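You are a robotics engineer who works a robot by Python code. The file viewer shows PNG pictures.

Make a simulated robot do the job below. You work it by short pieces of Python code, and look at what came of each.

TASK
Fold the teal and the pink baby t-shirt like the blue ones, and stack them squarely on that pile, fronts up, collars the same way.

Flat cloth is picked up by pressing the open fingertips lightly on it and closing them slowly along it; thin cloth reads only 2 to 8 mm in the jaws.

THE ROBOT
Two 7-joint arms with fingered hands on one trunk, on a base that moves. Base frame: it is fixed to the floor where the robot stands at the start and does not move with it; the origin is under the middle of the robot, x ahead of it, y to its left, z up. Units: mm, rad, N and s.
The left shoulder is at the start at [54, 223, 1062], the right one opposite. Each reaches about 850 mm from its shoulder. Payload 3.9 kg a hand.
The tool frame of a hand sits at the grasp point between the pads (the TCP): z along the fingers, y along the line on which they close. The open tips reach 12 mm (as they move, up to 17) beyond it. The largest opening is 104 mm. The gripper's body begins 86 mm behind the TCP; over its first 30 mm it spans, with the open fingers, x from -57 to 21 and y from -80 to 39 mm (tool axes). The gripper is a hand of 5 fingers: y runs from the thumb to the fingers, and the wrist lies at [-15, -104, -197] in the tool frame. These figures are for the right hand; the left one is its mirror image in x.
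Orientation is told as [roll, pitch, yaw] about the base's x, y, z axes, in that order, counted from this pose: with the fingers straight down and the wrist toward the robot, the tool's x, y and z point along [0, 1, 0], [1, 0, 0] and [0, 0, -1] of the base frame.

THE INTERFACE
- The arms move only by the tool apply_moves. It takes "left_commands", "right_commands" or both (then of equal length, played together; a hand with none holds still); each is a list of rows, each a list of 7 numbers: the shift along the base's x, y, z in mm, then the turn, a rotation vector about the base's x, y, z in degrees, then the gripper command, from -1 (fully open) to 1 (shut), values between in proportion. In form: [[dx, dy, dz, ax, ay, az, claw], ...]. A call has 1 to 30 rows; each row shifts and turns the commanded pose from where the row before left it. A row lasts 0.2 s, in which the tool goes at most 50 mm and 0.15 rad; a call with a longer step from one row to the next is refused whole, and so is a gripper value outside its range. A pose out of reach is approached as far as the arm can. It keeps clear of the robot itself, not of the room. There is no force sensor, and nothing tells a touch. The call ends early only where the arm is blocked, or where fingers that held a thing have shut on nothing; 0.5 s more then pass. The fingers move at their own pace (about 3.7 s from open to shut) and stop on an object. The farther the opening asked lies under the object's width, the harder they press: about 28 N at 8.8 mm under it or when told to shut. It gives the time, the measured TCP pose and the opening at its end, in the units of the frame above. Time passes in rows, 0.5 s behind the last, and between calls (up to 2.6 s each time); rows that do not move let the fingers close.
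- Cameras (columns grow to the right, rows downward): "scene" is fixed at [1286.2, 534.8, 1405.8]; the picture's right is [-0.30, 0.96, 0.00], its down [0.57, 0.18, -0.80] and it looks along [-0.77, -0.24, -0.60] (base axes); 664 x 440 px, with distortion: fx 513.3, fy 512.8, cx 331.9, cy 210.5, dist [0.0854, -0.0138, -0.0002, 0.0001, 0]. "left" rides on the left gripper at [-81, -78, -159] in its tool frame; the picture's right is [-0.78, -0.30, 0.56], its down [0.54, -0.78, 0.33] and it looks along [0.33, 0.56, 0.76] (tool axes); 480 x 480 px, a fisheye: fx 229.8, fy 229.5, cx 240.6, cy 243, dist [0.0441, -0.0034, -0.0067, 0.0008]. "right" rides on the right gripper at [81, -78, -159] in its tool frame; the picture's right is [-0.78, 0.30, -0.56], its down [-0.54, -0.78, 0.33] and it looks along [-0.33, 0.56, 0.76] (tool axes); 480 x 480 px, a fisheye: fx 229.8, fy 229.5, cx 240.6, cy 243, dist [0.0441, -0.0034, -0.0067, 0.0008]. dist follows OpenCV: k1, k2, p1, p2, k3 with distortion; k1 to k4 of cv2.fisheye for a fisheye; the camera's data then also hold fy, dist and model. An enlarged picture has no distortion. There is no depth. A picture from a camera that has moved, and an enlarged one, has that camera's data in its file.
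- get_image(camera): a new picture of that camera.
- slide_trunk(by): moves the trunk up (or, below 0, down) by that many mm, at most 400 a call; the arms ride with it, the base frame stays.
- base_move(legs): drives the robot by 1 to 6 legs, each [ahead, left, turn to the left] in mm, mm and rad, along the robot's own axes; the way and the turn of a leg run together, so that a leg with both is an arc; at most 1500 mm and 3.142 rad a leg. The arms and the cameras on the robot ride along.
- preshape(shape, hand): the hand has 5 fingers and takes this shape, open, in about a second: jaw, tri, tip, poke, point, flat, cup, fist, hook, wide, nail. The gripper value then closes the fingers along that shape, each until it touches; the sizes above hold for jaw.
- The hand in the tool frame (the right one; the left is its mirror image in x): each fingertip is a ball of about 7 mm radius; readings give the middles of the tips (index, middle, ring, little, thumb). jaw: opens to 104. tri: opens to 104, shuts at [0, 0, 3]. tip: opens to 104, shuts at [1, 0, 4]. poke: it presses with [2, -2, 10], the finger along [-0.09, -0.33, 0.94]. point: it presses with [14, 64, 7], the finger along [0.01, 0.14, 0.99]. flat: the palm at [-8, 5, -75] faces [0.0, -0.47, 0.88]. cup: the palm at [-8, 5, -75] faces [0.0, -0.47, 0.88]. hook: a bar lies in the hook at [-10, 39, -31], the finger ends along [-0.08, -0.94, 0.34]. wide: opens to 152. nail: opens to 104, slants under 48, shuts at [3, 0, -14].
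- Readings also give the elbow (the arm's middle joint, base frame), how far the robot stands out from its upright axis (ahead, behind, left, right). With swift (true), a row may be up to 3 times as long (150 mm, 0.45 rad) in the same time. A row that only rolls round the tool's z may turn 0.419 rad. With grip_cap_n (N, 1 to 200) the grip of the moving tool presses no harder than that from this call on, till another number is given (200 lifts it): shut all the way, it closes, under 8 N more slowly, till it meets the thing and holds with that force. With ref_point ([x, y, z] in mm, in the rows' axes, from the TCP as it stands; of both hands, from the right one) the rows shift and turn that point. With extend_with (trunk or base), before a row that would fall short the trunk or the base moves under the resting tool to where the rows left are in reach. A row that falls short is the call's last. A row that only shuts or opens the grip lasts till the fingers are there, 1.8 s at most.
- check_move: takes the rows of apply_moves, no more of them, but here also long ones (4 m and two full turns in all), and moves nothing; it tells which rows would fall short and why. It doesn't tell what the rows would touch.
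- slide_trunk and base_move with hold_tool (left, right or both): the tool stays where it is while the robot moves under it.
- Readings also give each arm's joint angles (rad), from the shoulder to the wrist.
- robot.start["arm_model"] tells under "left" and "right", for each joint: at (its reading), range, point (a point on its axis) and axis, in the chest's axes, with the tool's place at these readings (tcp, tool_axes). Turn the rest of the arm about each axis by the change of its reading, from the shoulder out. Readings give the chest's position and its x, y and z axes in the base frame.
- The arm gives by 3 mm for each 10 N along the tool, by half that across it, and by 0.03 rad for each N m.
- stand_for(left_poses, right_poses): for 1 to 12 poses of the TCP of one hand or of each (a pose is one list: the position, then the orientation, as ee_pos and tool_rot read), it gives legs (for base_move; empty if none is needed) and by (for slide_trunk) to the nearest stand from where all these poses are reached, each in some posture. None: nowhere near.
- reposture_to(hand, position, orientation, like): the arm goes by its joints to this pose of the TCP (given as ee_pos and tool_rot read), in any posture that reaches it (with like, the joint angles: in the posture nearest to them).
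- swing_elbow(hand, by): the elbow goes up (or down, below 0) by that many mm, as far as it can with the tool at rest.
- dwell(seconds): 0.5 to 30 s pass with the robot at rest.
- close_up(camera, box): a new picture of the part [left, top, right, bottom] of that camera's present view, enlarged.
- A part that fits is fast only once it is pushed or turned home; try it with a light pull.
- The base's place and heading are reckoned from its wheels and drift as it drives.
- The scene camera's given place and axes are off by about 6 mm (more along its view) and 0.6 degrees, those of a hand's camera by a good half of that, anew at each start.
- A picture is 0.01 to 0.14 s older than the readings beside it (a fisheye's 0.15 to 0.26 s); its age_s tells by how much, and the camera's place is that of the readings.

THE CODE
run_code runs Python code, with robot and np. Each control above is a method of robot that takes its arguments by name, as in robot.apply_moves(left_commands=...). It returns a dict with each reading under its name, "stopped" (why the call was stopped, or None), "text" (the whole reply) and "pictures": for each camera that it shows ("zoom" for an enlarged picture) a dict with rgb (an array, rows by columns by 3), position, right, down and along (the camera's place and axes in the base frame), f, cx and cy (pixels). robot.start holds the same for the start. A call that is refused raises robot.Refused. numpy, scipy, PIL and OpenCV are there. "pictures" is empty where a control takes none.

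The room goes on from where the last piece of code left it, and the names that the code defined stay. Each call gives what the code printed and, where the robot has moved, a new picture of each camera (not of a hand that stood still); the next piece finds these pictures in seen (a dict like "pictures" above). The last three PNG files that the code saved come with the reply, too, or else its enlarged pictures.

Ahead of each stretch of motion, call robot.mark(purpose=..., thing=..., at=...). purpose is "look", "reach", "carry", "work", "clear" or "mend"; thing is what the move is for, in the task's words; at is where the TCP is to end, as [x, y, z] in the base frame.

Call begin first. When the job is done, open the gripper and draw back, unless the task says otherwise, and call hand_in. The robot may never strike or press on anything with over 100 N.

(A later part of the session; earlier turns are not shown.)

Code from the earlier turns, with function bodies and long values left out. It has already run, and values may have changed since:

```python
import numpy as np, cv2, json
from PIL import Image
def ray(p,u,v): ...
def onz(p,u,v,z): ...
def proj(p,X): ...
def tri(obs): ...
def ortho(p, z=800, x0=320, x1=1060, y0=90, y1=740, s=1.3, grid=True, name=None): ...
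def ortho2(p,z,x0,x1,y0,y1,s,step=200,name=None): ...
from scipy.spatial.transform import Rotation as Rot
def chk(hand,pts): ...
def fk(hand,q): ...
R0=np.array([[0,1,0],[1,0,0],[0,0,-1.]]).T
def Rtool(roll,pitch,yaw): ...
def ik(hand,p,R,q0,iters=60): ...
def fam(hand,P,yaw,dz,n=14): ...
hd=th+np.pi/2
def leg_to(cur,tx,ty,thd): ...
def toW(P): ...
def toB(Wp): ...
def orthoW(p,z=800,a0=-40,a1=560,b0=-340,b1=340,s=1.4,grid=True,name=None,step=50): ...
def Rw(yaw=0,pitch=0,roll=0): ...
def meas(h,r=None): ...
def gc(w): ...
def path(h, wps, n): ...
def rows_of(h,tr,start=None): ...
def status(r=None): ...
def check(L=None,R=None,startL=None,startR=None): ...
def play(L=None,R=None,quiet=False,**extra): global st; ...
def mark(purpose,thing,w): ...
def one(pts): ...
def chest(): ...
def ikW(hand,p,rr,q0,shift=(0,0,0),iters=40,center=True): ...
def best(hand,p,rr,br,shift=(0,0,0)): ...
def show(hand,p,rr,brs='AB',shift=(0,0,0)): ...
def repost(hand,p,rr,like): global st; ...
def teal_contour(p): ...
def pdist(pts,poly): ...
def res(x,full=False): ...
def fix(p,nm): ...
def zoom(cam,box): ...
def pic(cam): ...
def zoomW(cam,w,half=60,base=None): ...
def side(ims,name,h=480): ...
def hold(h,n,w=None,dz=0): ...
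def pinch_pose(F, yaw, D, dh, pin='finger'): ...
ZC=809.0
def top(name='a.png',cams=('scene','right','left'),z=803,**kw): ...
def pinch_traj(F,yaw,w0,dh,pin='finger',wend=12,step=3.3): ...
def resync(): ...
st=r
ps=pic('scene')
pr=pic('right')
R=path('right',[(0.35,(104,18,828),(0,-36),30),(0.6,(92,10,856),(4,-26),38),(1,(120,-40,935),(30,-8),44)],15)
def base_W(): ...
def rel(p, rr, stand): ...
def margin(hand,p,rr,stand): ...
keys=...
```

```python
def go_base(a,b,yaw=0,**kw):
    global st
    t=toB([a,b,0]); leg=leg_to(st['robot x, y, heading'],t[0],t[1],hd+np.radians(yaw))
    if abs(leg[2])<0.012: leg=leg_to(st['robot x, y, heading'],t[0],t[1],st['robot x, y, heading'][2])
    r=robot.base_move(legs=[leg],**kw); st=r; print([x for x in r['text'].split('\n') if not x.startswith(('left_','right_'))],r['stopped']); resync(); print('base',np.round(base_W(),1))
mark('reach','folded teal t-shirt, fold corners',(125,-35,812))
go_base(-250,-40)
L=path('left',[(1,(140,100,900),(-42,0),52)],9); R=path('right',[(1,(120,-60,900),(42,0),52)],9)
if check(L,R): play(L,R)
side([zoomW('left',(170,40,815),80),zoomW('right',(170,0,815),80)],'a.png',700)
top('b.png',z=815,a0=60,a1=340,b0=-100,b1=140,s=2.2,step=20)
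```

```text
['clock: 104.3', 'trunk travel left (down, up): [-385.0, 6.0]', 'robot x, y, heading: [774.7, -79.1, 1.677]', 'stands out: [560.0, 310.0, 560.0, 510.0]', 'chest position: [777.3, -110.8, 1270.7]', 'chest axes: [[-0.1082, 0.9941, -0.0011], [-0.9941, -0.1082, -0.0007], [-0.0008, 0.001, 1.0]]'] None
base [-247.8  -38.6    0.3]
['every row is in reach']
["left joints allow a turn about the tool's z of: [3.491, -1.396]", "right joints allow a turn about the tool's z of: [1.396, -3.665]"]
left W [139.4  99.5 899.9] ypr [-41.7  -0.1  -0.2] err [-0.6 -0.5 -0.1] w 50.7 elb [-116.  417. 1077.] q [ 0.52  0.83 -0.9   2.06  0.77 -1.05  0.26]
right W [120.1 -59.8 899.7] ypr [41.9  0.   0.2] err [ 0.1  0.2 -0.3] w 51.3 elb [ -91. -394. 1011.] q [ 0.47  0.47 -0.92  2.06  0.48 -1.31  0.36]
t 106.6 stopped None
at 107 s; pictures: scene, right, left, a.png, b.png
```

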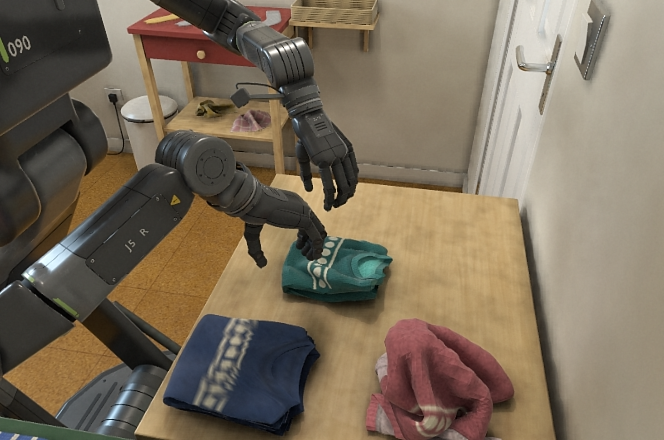

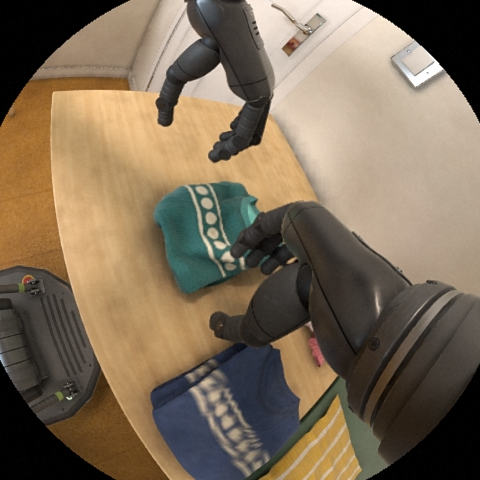

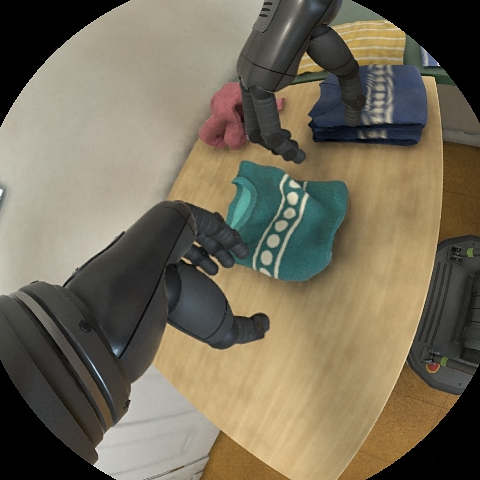

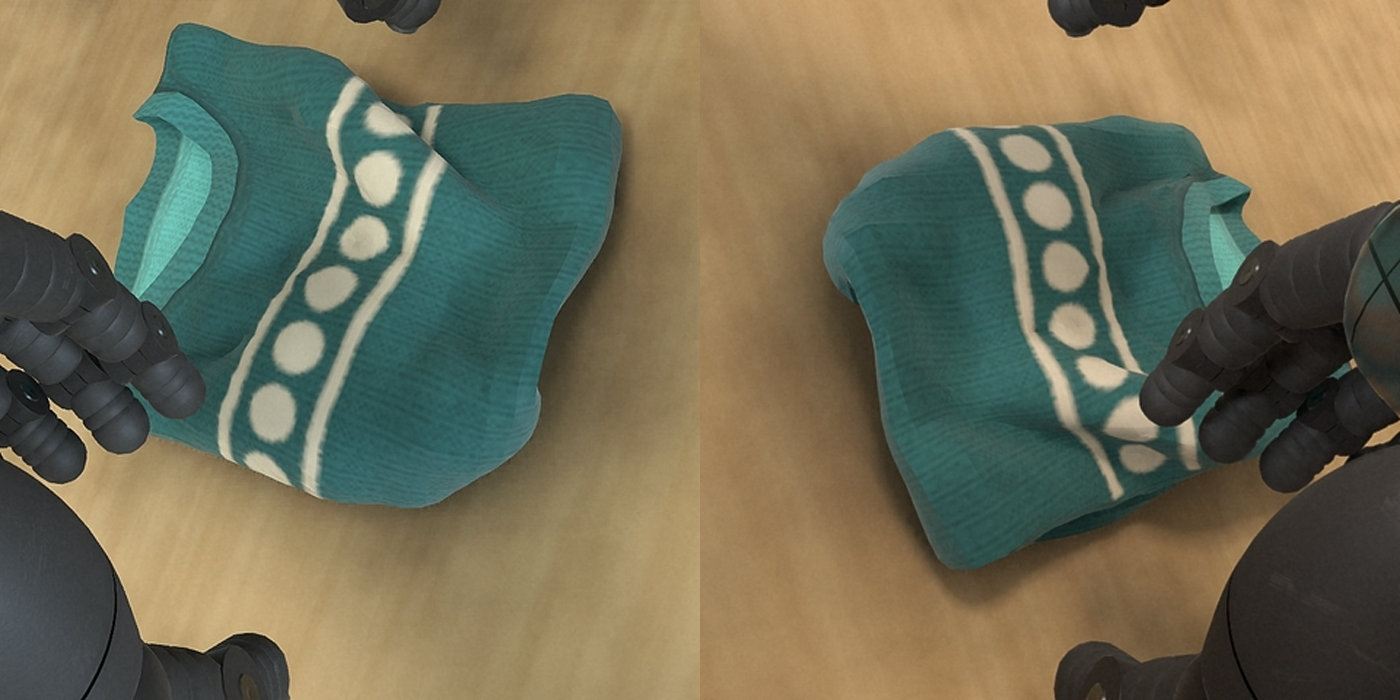

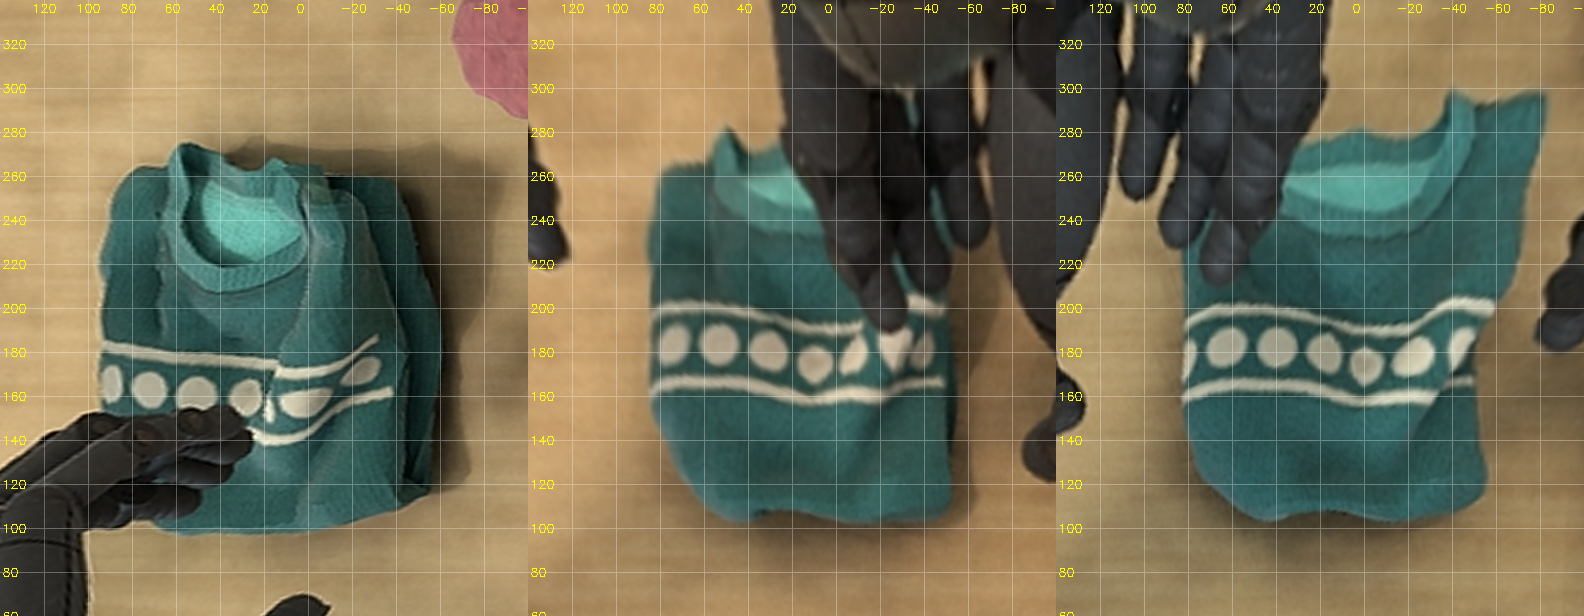

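```python
zl=zoomW('left',(220,0,830),62); zs=zoomW('scene',(200,10,825),42); zr=zoomW('right',(200,0,825),75)
def labeled(p,name,s=1.5):
    im=cv2.resize(p['rgb'],None,fx=s,fy=s,interpolation=cv2.INTER_CUBIC).copy(); H,Wd=p['rgb'].shape[:2]
    for u in range(0,Wd,50): cv2.line(im,(int(u*s),0),(int(u*s),8),(255,255,0),1); cv2.putText(im,str(u),(int(u*s)+2,20),0,0.4,(255,255,0),1)
    for v in range(50,H,50): cv2.line(im,(0,int(v*s)),(8,int(v*s)),(255,255,0),1); cv2.putText(im,str(v),(10,int(v*s)+4),0,0.4,(255,255,0),1)
    Image.fromarray(im).save(name)
for p,n in((zl,'a.png'),(zs,'b.png'),(zr,'c.png')): Image.fromarray(p['rgb']).save(n)
```

```text
at 107 s; pictures: a.png, b.png, c.png
```

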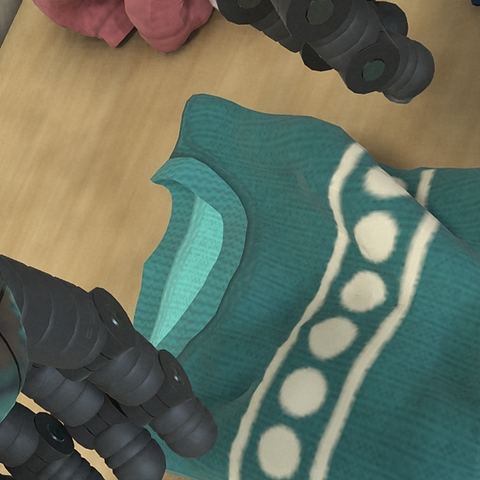

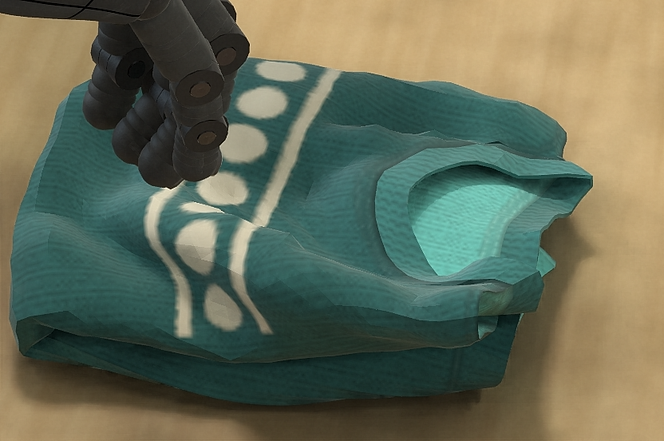

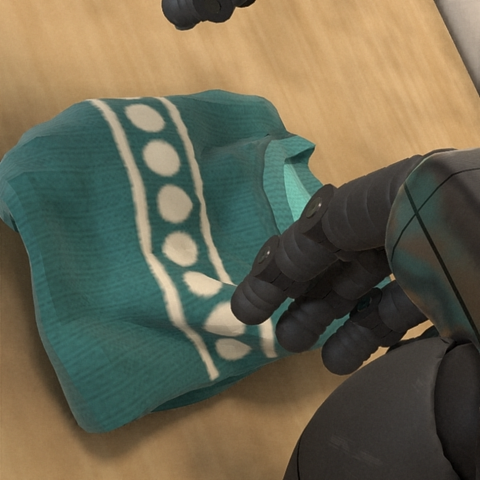

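```python
def triW(*obs):
    X,e=tri(obs); return toW(X).round(1),e
print('R shoulder corner',triW((zl,191,95),(zs,481,322)))
print('R neck tip',triW((zl,150,179),(zs,542,283)))
print('L neck tip',triW((zs,592,178),(zr,315,146)))
print('L shoulder',triW((zs,566,130),(zr,270,101)))
print('stripe end R',triW((zs,268,333),(zr,270,356)),triW((zs,185,337),(zr,214,378)))
print('dot',triW((zs,222,191),(zr,179,247),(zl,363,292)),triW((zs,281,70),(zr,146,118),(zl,278,452)))
print('ridge',triW((zs,243,229),(zl,357,147)))
for z in(800,810,820): print(z,'hem R corner',toW(onz(zs,500,383,z)).round(),'lower side',toW(onz(zs,300,403,z)).round())
```

```text
R shoulder corner (array([253.1, -53.4, 854. ]), [0.7, 0.7])
R neck tip (array([267.4, -22.7, 842.9]), [0.3, 0.3])
L neck tip (array([275.1,  45.3, 823.5]), [1.6, 1.6])
L shoulder (array([263.9,  76.6, 815.9]), [0.6, 0.6])
stripe end R (array([189.1, -48.6, 829.8]), [2.3, 2.3]) (array([163.6, -48.3, 822.5]), [2.4, 2.4])
dot (array([163.4,   6.2, 832.3]), [1.8, 1.4, 0.8]) (array([170.4,  64.8, 834. ]), [1.7, 1.8, 1.2])
ridge (array([175.8, -32.1, 853.5]), [4.4, 4.4])
800 hem R corner [257. -24. 800.] lower side [200. -44. 800.]
810 hem R corner [258. -33. 810.] lower side [201. -53. 810.]
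820 hem R corner [259. -43. 820.] lower side [203. -62. 820.]
at 107 s; pictures: none, as the robot has not moved
```

```python
FL=np.array([241,50,ZC+0.5]); PL,RL=pinch_pose(FL,-78,58,2.5,'finger')
PR=np.array([236,-33,846.]); RR_=Rw(78,-35)
L=path('left',[(0.6,PL+[0,4,45],RL,44),(1,PL,RL,44)],14); R=path('right',[(0.55,PR+[-14,-55,18],RR_,46),(0.75,PR+[-8,-36,0],RR_,46),(1,PR,RR_,46)],14)
L+=[L[-1]]; R+=[R[-1]]
mark('mend','teal t-shirt, shoulders',PR)
if check(L,R): play(L,R,grip_cap_n=15)
side([zoomW('left',PL,65),zoomW('right',PR,65)],'a.png',600)
side([zoomW('scene',(230,10,830),45)],'b.png',600)
```

```text
['every row is in reach']
["left joints allow a turn about the tool's z of: [1.222, -3.84]", "right joints allow a turn about the tool's z of: [0.524, -1.92]"]
left W [235.6  78.  813.6] ypr [-78.2  -3.2   0. ] err [ 0.7 -0.5  1.6] w 44.5 elb [ -37.  334. 1062.] q [ 0.74  0.52 -0.98  1.23  1.48 -1.   -1.05]
right W [235.5 -33.  845.2] ypr [ 78.1 -35.1   0.1] err [-0.5  0.  -0.8] w 46.0 elb [ -60. -356. 1013.] q [ 0.56  0.34 -0.76  1.14  1.92 -0.87 -1.52]
t 110.2 stopped None
at 110 s; pictures: scene, right, left, a.png, b.png
```

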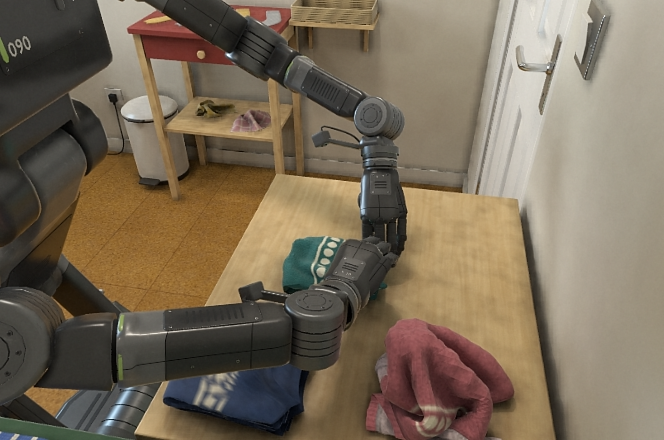

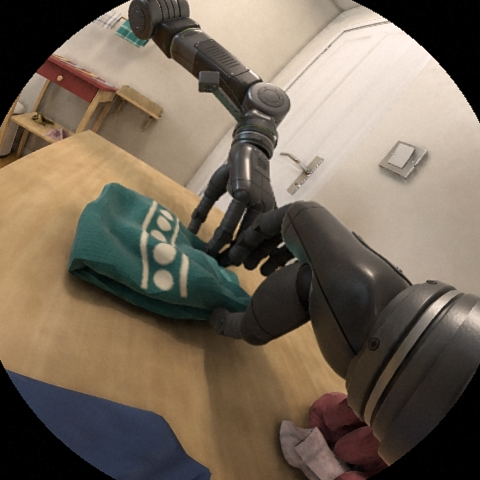

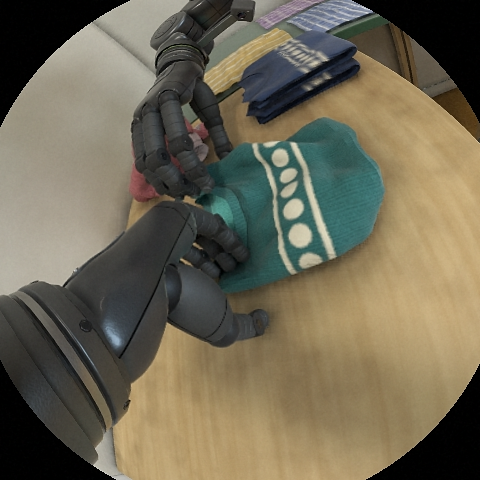

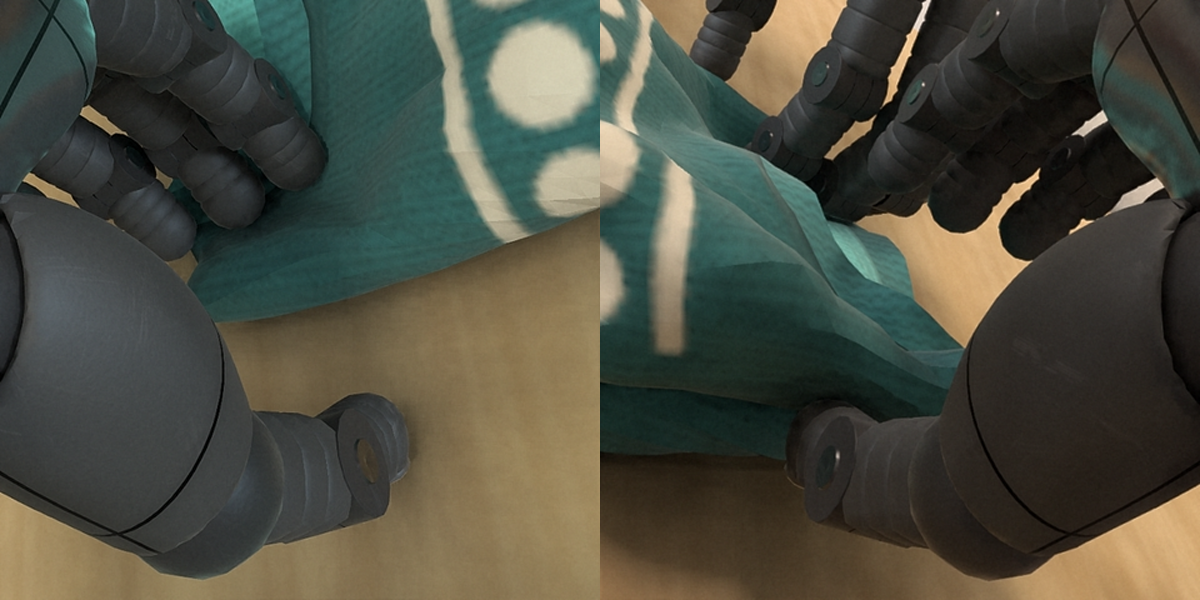

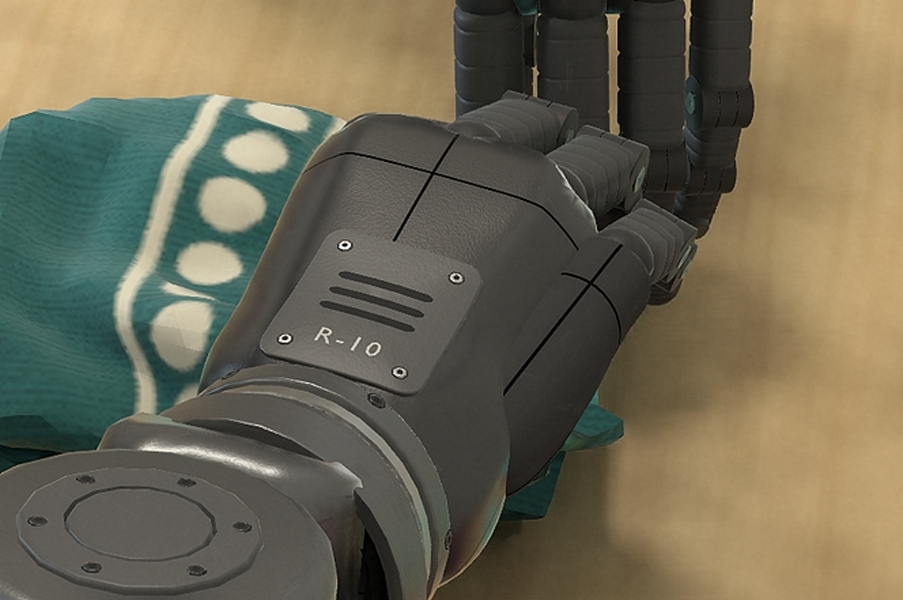

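```python
L=pinch_traj(FL,-78,44,2.5,'finger'); n=len(L)
R=[(PR+np.array([1,3,-2])*min(1,(i+1)/8),RR_,L[i][2]) for i in range(n)]
mark('mend','teal t-shirt, pinch shoulders',R[-1][0])
play(L,R,grip_cap_n=18)
print(st['left_fingertips'],st['right_fingertips'])
side([zoomW('left',L[-1][0],65),zoomW('right',PR,65)],'a.png',600)
```

```text
["left joints allow a turn about the tool's z of: [1.047, -3.84]", "right joints allow a turn about the tool's z of: [0.524, -1.92]"]
left W [238.7  59.8 812.7] ypr [-78.2  -7.    0.1] err [-0.1 -0.3  0.7] w 12.2 elb [ -39.  324. 1055.] q [ 0.72  0.48 -0.95  1.2   1.52 -0.96 -1.1 ]
right W [236.8 -30.1 843.8] ypr [ 78.1 -35.1   0.1] err [-0.2 -0.1 -0.2] w 0.0 elb [ -58. -353. 1013.] q [ 0.56  0.33 -0.76  1.12  1.92 -0.87 -1.53]
t 113.3 stopped None
[[-4.7, 13.8, 3.4], [10.9, 14.0, 3.3], [28.2, 10.8, -0.2], [42.9, 11.5, -12.1], [-1.5, -2.3, 0.0]] [[7.0, 3.9, 5.6], [-11.1, 4.7, 5.6], [-28.9, -0.7, -0.6], [-43.3, 1.3, -12.0], [0.2, -11.7, 3.9]]
at 115 s; pictures: scene, right, left, a.png
```

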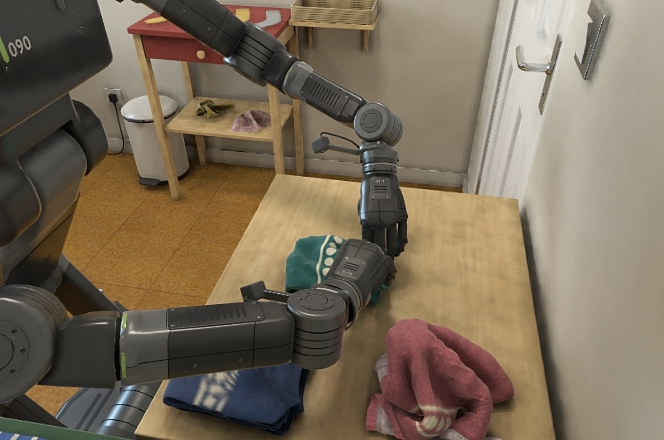

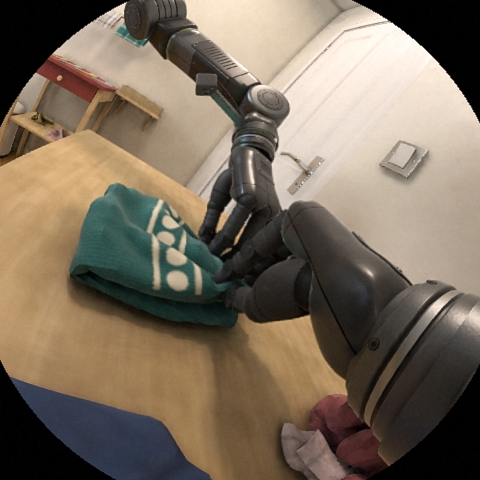

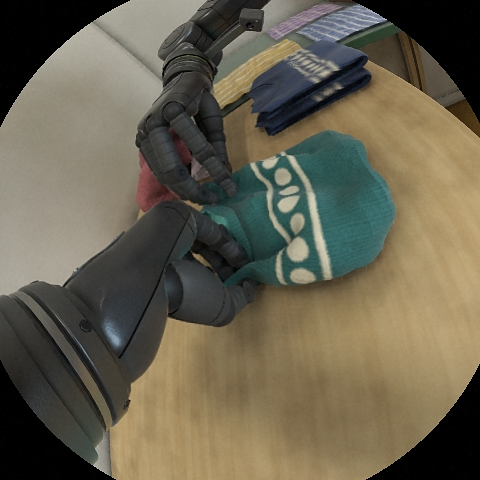

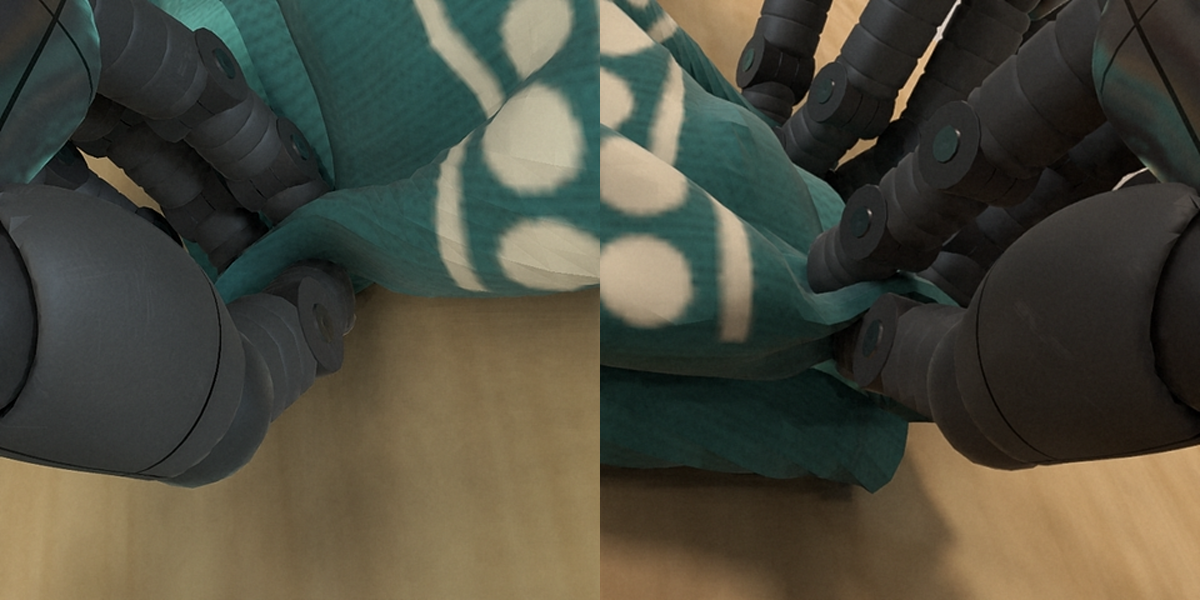

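```python
L=path('left',[(0.2,(230,62,860),(-76,-14),None),(0.55,(175,62,965),(-74,-20),None),(1,(160,62,1050),(-72,-24),None)],14)
R=path('right',[(0.2,(228,-31,872),(76,-30),None),(0.55,(175,-32,965),(74,-24),None),(1,(160,-32,1050),(72,-24),None)],14)
mark('mend','teal t-shirt, lift by shoulders',R[-1][0])
if check(L,R): play(L,R)
side([zoomW('left',(170,15,920),115),zoomW('right',(170,15,920),115)],'a.png',700)
side([zoomW('scene',(190,10,910),100)],'b.png',700)
```

```text
['every row is in reach']
["left joints allow a turn about the tool's z of: [2.967, -2.793]", "right joints allow a turn about the tool's z of: [1.745, -3.142]"]
left W [ 160.    61.4 1050.4] ypr [-71.7 -23.9  -0.2] err [ 0.  -0.6  0.4] w 8.0 elb [ -96.  433. 1116.] q [ 0.69  0.9  -0.73  2.    1.64 -0.89 -0.55]
right W [ 160.6  -31.2 1050. ] ypr [ 72.1 -24.    0.1] err [0.6 0.8 0. ] w 0.0 elb [ -31. -453. 1104.] q [ 0.84  0.68 -0.95  2.01  1.31 -0.84 -0.22]
t 118.9 stopped None
at 120 s; pictures: scene, right, left, a.png, b.png
```

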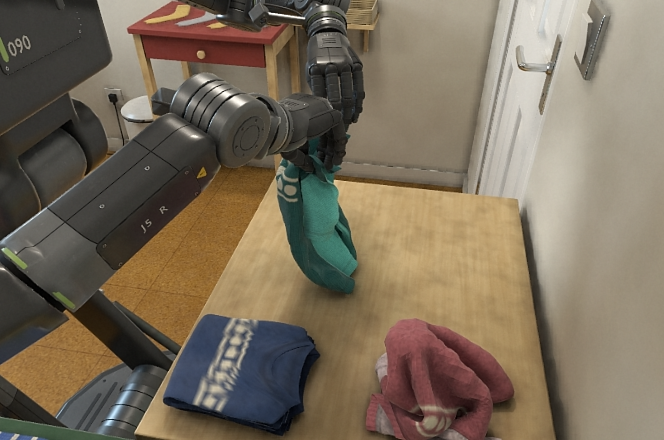

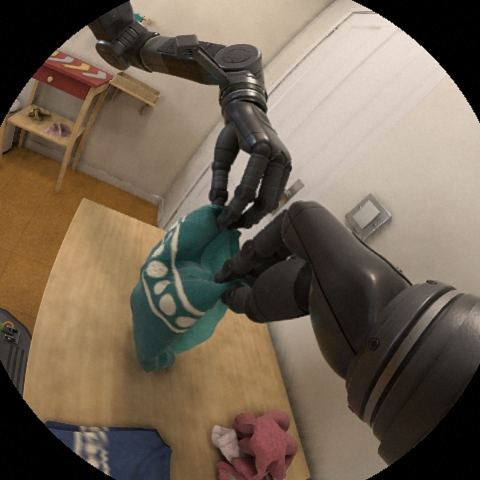

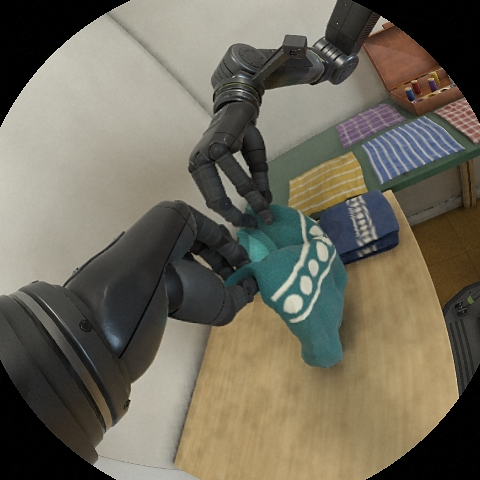

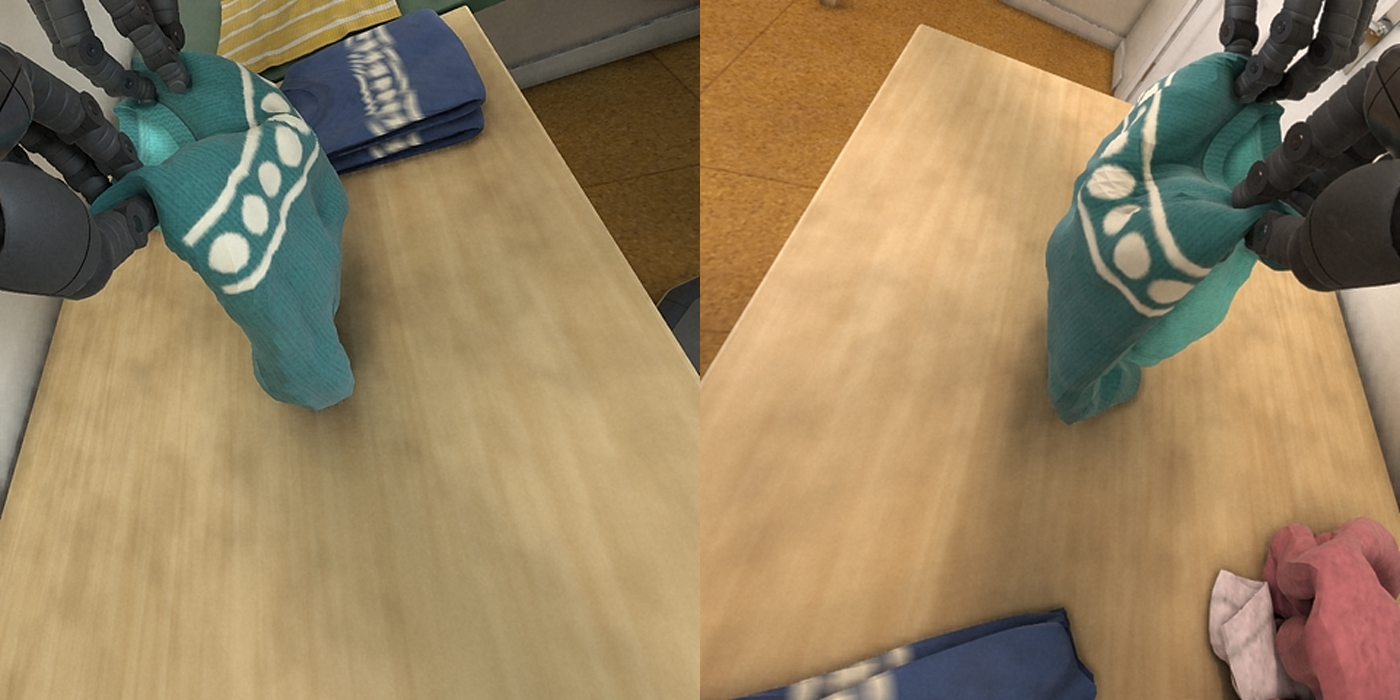

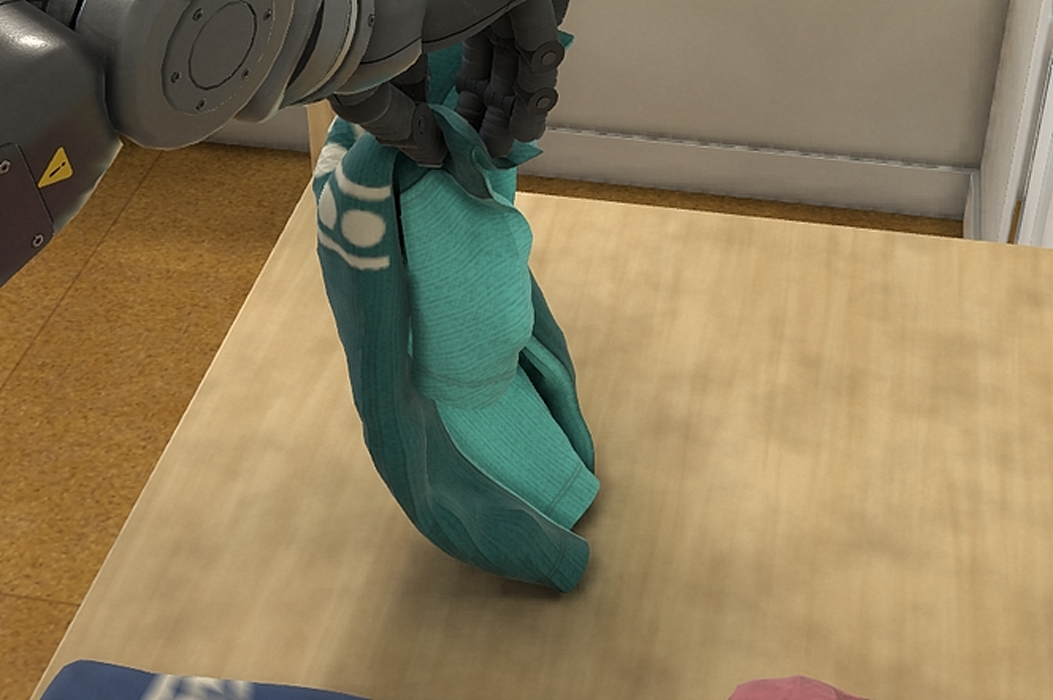

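```python
L=path('left',[(1,(235,68,1150),(-72,-24),None)],8)
R=path('right',[(1,(235,-38,1150),(72,-24),None)],8)
mark('mend','teal t-shirt, hang flat',R[-1][0])
if check(L,R): play(L,R)
side([zoomW('left',(220,15,1020),115),zoomW('right',(220,15,1020),115)],'a.png',700)
side([zoomW('scene',(230,10,980),120)],'b.png',800)
```

```text
['every row is in reach']
["left joints allow a turn about the tool's z of: [2.618, -3.142]", "right joints allow a turn about the tool's z of: [3.142, -2.793]"]
left W [ 234.8   67.5 1149.8] ypr [-72.  -23.9   0.2] err [-0.2 -0.5 -0.2] w 8.0 elb [ -25.  400. 1152.] q [ 1.01  0.75 -0.7   1.74  1.73 -1.13 -0.53]
right W [ 235.5  -37.4 1149.7] ypr [ 72.1 -24.    0.2] err [ 0.5  0.6 -0.3] w 0.0 elb [  23. -422. 1156.] q [ 1.11  0.56 -0.86  1.74  1.53 -1.02 -0.31]
t 123.2 stopped None
at 124 s; pictures: scene, right, left, a.png, b.png
```

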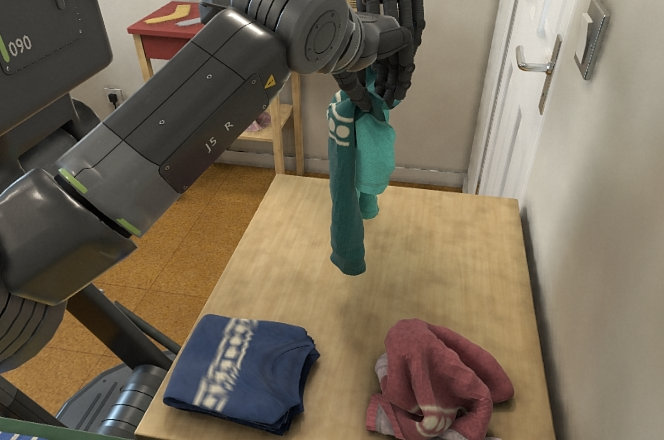

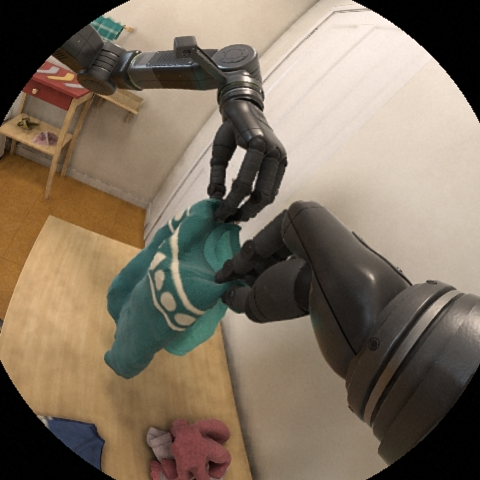

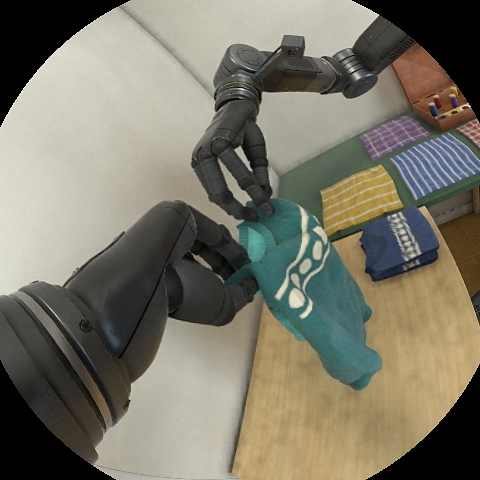

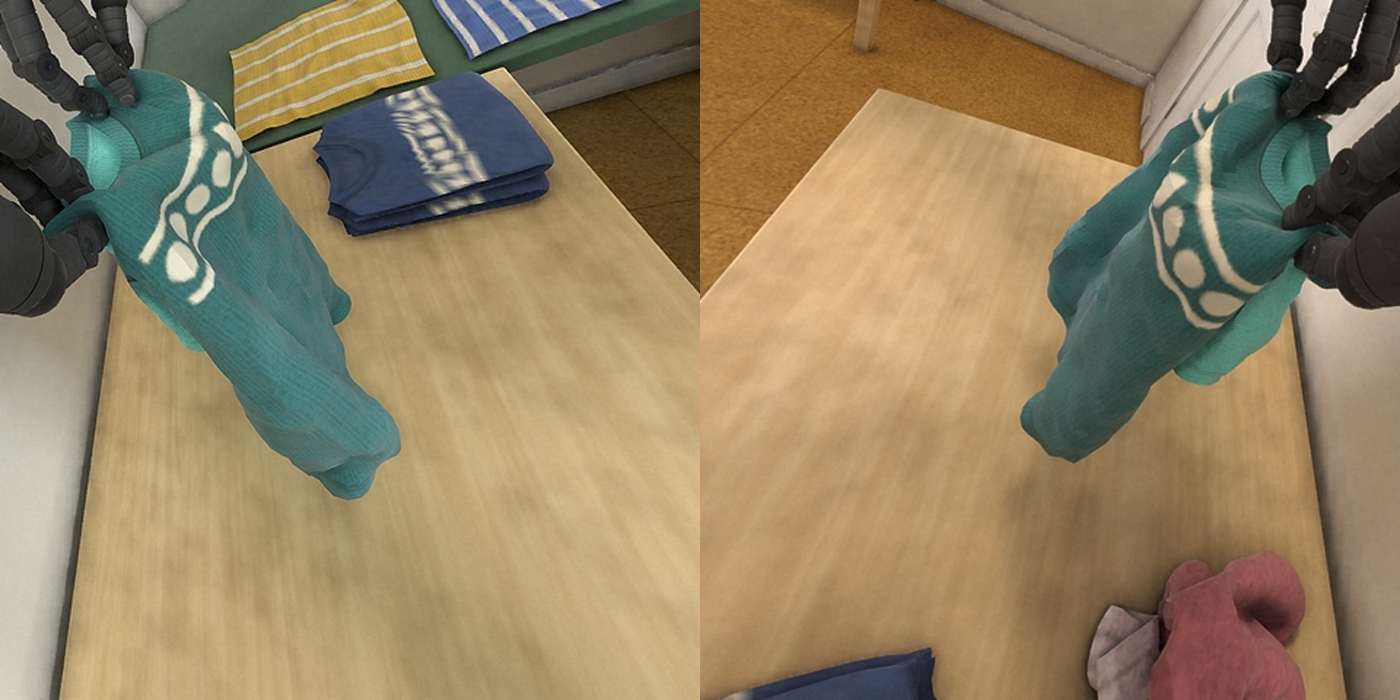

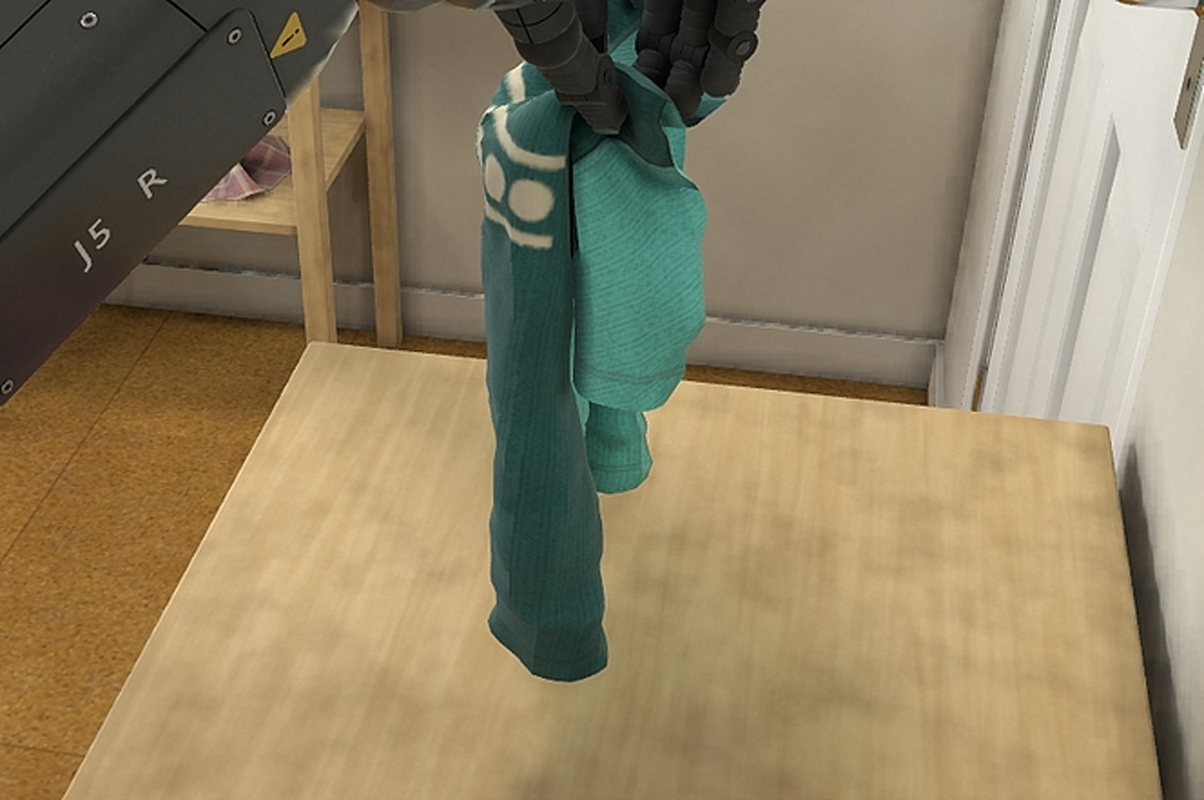

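```python
wp=[(0.28,405,1150),(0.38,405,1112),(0.58,310,1065),(0.8,200,1005),(1,115,965)]
L=path('left',[(t,(a,68,z),(-72,-24),None) for t,a,z in wp],24)
R=path('right',[(t,(a,-38,z),(72,-24),None) for t,a,z in wp],24)
mark('mend','teal t-shirt, lay out',R[-1][0])
if check(L,R): play(L,R)
side([zoomW('left',(200,15,840),115),zoomW('right',(200,15,840),115)],'a.png',700)
side([zoomW('scene',(200,10,860),90)],'b.png',800)
```

```text
['every row is in reach']
["left joints allow a turn about the tool's z of: [3.142, -2.094]", "right joints allow a turn about the tool's z of: [1.92, -4.712]"]
left W [114.1  67.5 965. ] ypr [-72.  -23.9   0.2] err [-0.9 -0.5  0. ] w 8.0 elb [-149.  445. 1094.] q [ 0.42  0.95 -0.74  2.05  1.59 -0.72 -0.72]
right W [114.4 -37.6 964.8] ypr [ 72.1 -23.9   0. ] err [-0.6  0.4 -0.2] w 0.0 elb [ -86. -464. 1064.] q [ 0.59  0.72 -0.97  2.06  1.16 -0.7  -0.3 ]
t 129.7 stopped None
at 130 s; pictures: scene, right, left, a.png, b.png
```

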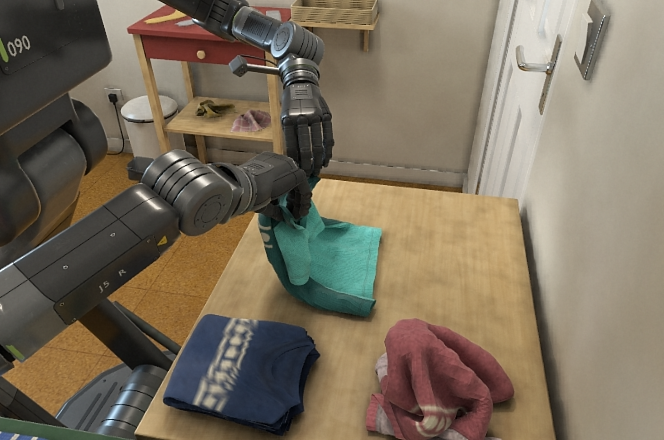

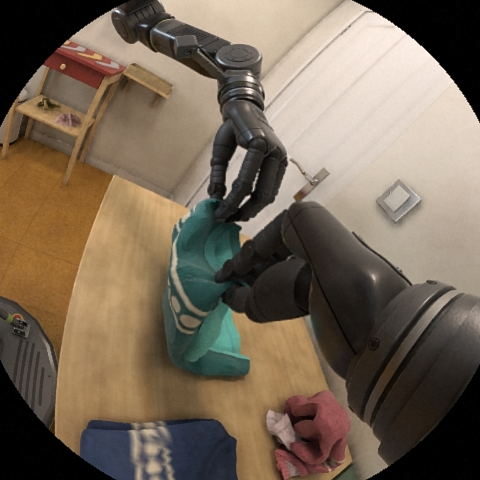

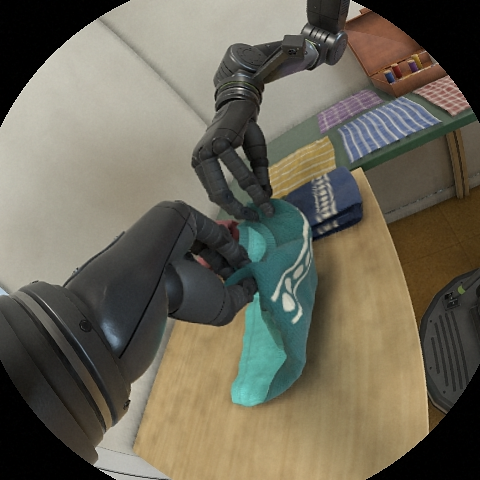

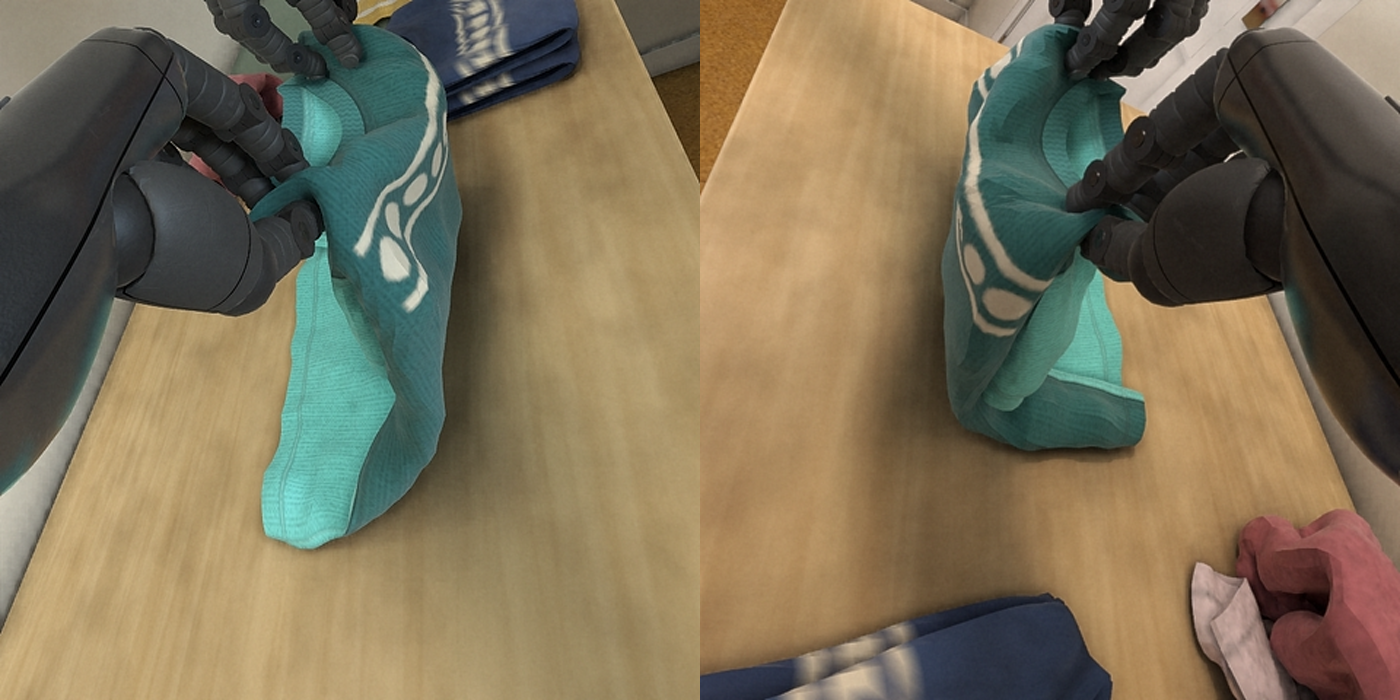

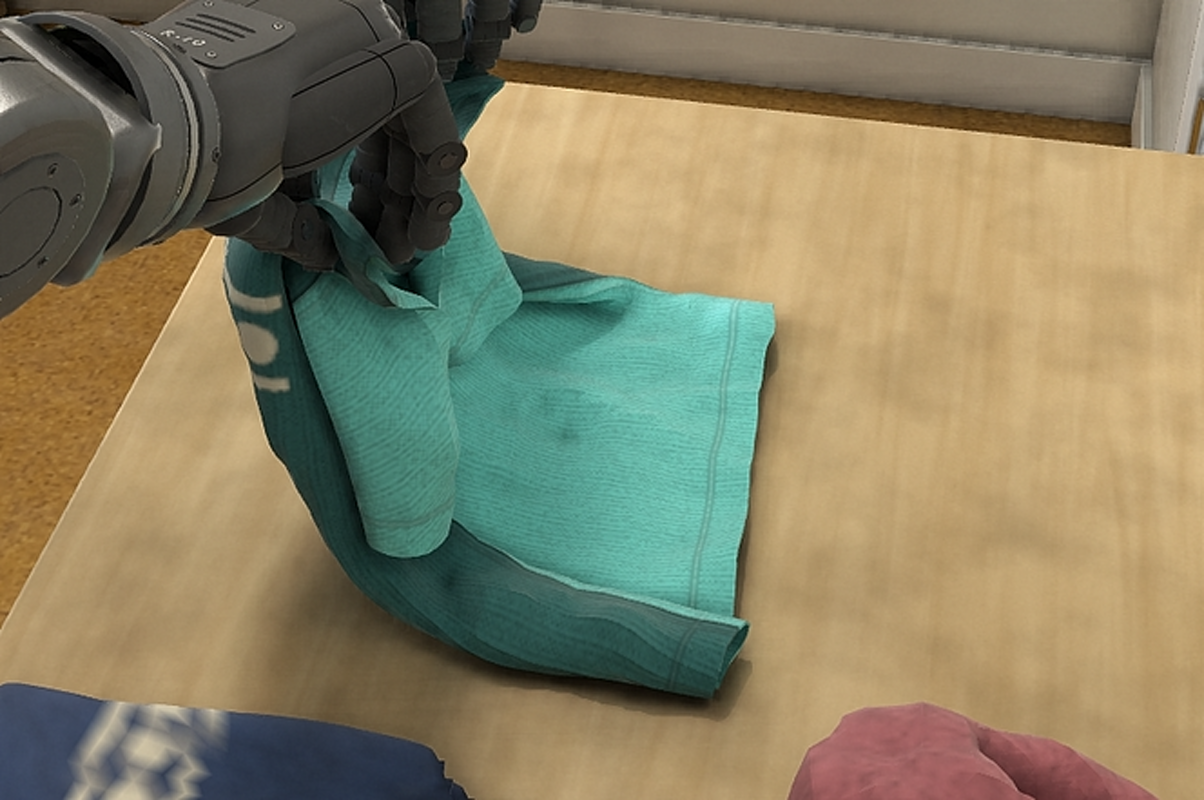

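```python
def Rb(deg,R): return Rw(0,deg,0)*R      # extra turn about the table's b axis
wp=[(0.16,240,1075,0,25),(0.3,400,1145,-5,55),(0.38,462,1140,-12,60),(0.45,462,1112,-18,60),(0.6,362,1045,-30,60),(0.75,270,970,-42,60),(0.88,185,905,-50,60),(1,118,868,-52,60)]
L=path('left',[(t,(a,b+53,z),Rb(r,Rw(-72,-24)),None) for t,a,z,r,b in wp],36)
R=path('right',[(t,(a,b-53,z),Rb(r,Rw(72,-24)),None) for t,a,z,r,b in wp],36)
def sub(tr,k=30):
    idx=np.unique(np.round(np.linspace(0,len(tr)-1,min(k,len(tr)))).astype(int)); return [tr[i] for i in idx]
def parts(h,P,R):
    m=1 if h=='right' else -1
    T=lambda x,y,z: (np.array(P)+R.apply(R0@np.array([m*x,y,z]))).round()
    return dict(cam=T(81,-78,-159),wrist=T(-15,-104,-197),thumbbase=T(10,-80,-100),side=T(-57,0,-90))
print(parts('right',*R[-1][:2]),parts('left',*L[-1][:2]))
print(max(np.linalg.norm(np.array(rows_of('left',L))[:,:3],axis=1)))
check(sub(L),sub(R))
```

```text
{'cam': array([-45., -97., 844.]), 'wrist': array([ -15., -164.,  921.]), 'thumbbase': array([ 44., -98., 869.]), 'side': array([ 80., -45., 952.])} {'cam': array([-45., 217., 844.]), 'wrist': array([-15., 284., 921.]), 'thumbbase': array([ 44., 218., 869.]), 'side': array([ 80., 165., 952.])}
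42.77241382380754
['left hand would fall short: row 12, 13 (row 12: the arm is stretched; short by 14.0 mm and 0.017 rad; another posture of the arm reaches the last pose; with extend_with the robot looks for a place from which the rows are in reach)', 'right hand would fall short: row 12, 13 (row 12: the arm is stretched; short by 9.0 mm and 0.017 rad; another posture of the arm reaches the last pose; with extend_with the robot looks for a place from which the rows are in reach)']
at 130 s; pictures: scene
```

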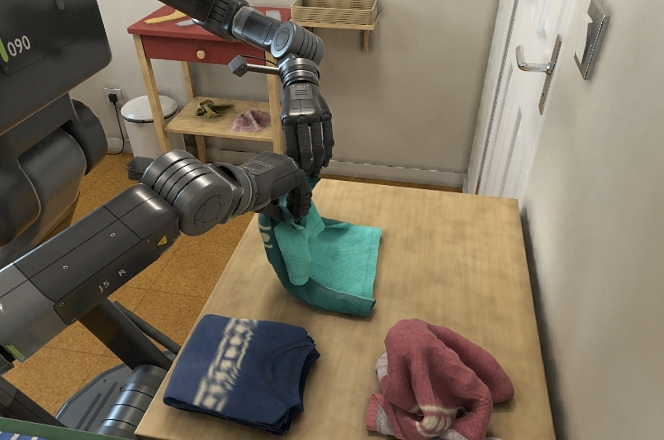

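```python
wp=[(0.16,230,1075,-4,25),(0.3,370,1145,-14,55),(0.38,425,1140,-20,60),(0.45,425,1112,-24,60),(0.6,328,1045,-34,60),(0.75,236,970,-44,60),(0.88,152,905,-50,60),(1,86,868,-52,60)]
L=path('left',[(t,(a,b+53,z),Rb(r,Rw(-72,-24)),None) for t,a,z,r,b in wp],36)
R=path('right',[(t,(a,b-53,z),Rb(r,Rw(72,-24)),None) for t,a,z,r,b in wp],36)
mark('mend','teal t-shirt, lay out',R[-1][0])
if check(sub(L),sub(R)):
    play(L,R)
    side([zoomW('left',(200,60,830),115),zoomW('right',(200,60,830),115)],'a.png',700)
    side([zoomW('scene',(220,50,830),90)],'b.png',800)
```

```text
['every row is in reach']
["left joints allow a turn about the tool's z of: [4.189, -1.745]", "right joints allow a turn about the tool's z of: [1.222, -4.189]"]
["left joints allow a turn about the tool's z of: [4.014, -1.745]", "right joints allow a turn about the tool's z of: [1.396, -3.665]"]
left W [ 86.  112.3 868. ] ypr [-99.4 -28.   58.1] err [ 0.  -0.7  0. ] w 7.8 elb [-334.  343.  999.] q [-0.39  0.51 -0.12  1.85  2.07 -0.75 -2.61]
right W [ 84.4   6.9 868.1] ypr [ 99.5 -28.1 -58.3] err [-1.6 -0.1  0.1] w 0.0 elb [-214. -412.  981.] q [ 0.04  0.53 -0.98  1.86  0.68  0.05 -1.2 ]
t 139.2 stopped None
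at 139 s; pictures: scene, right, left, a.png, b.png
```

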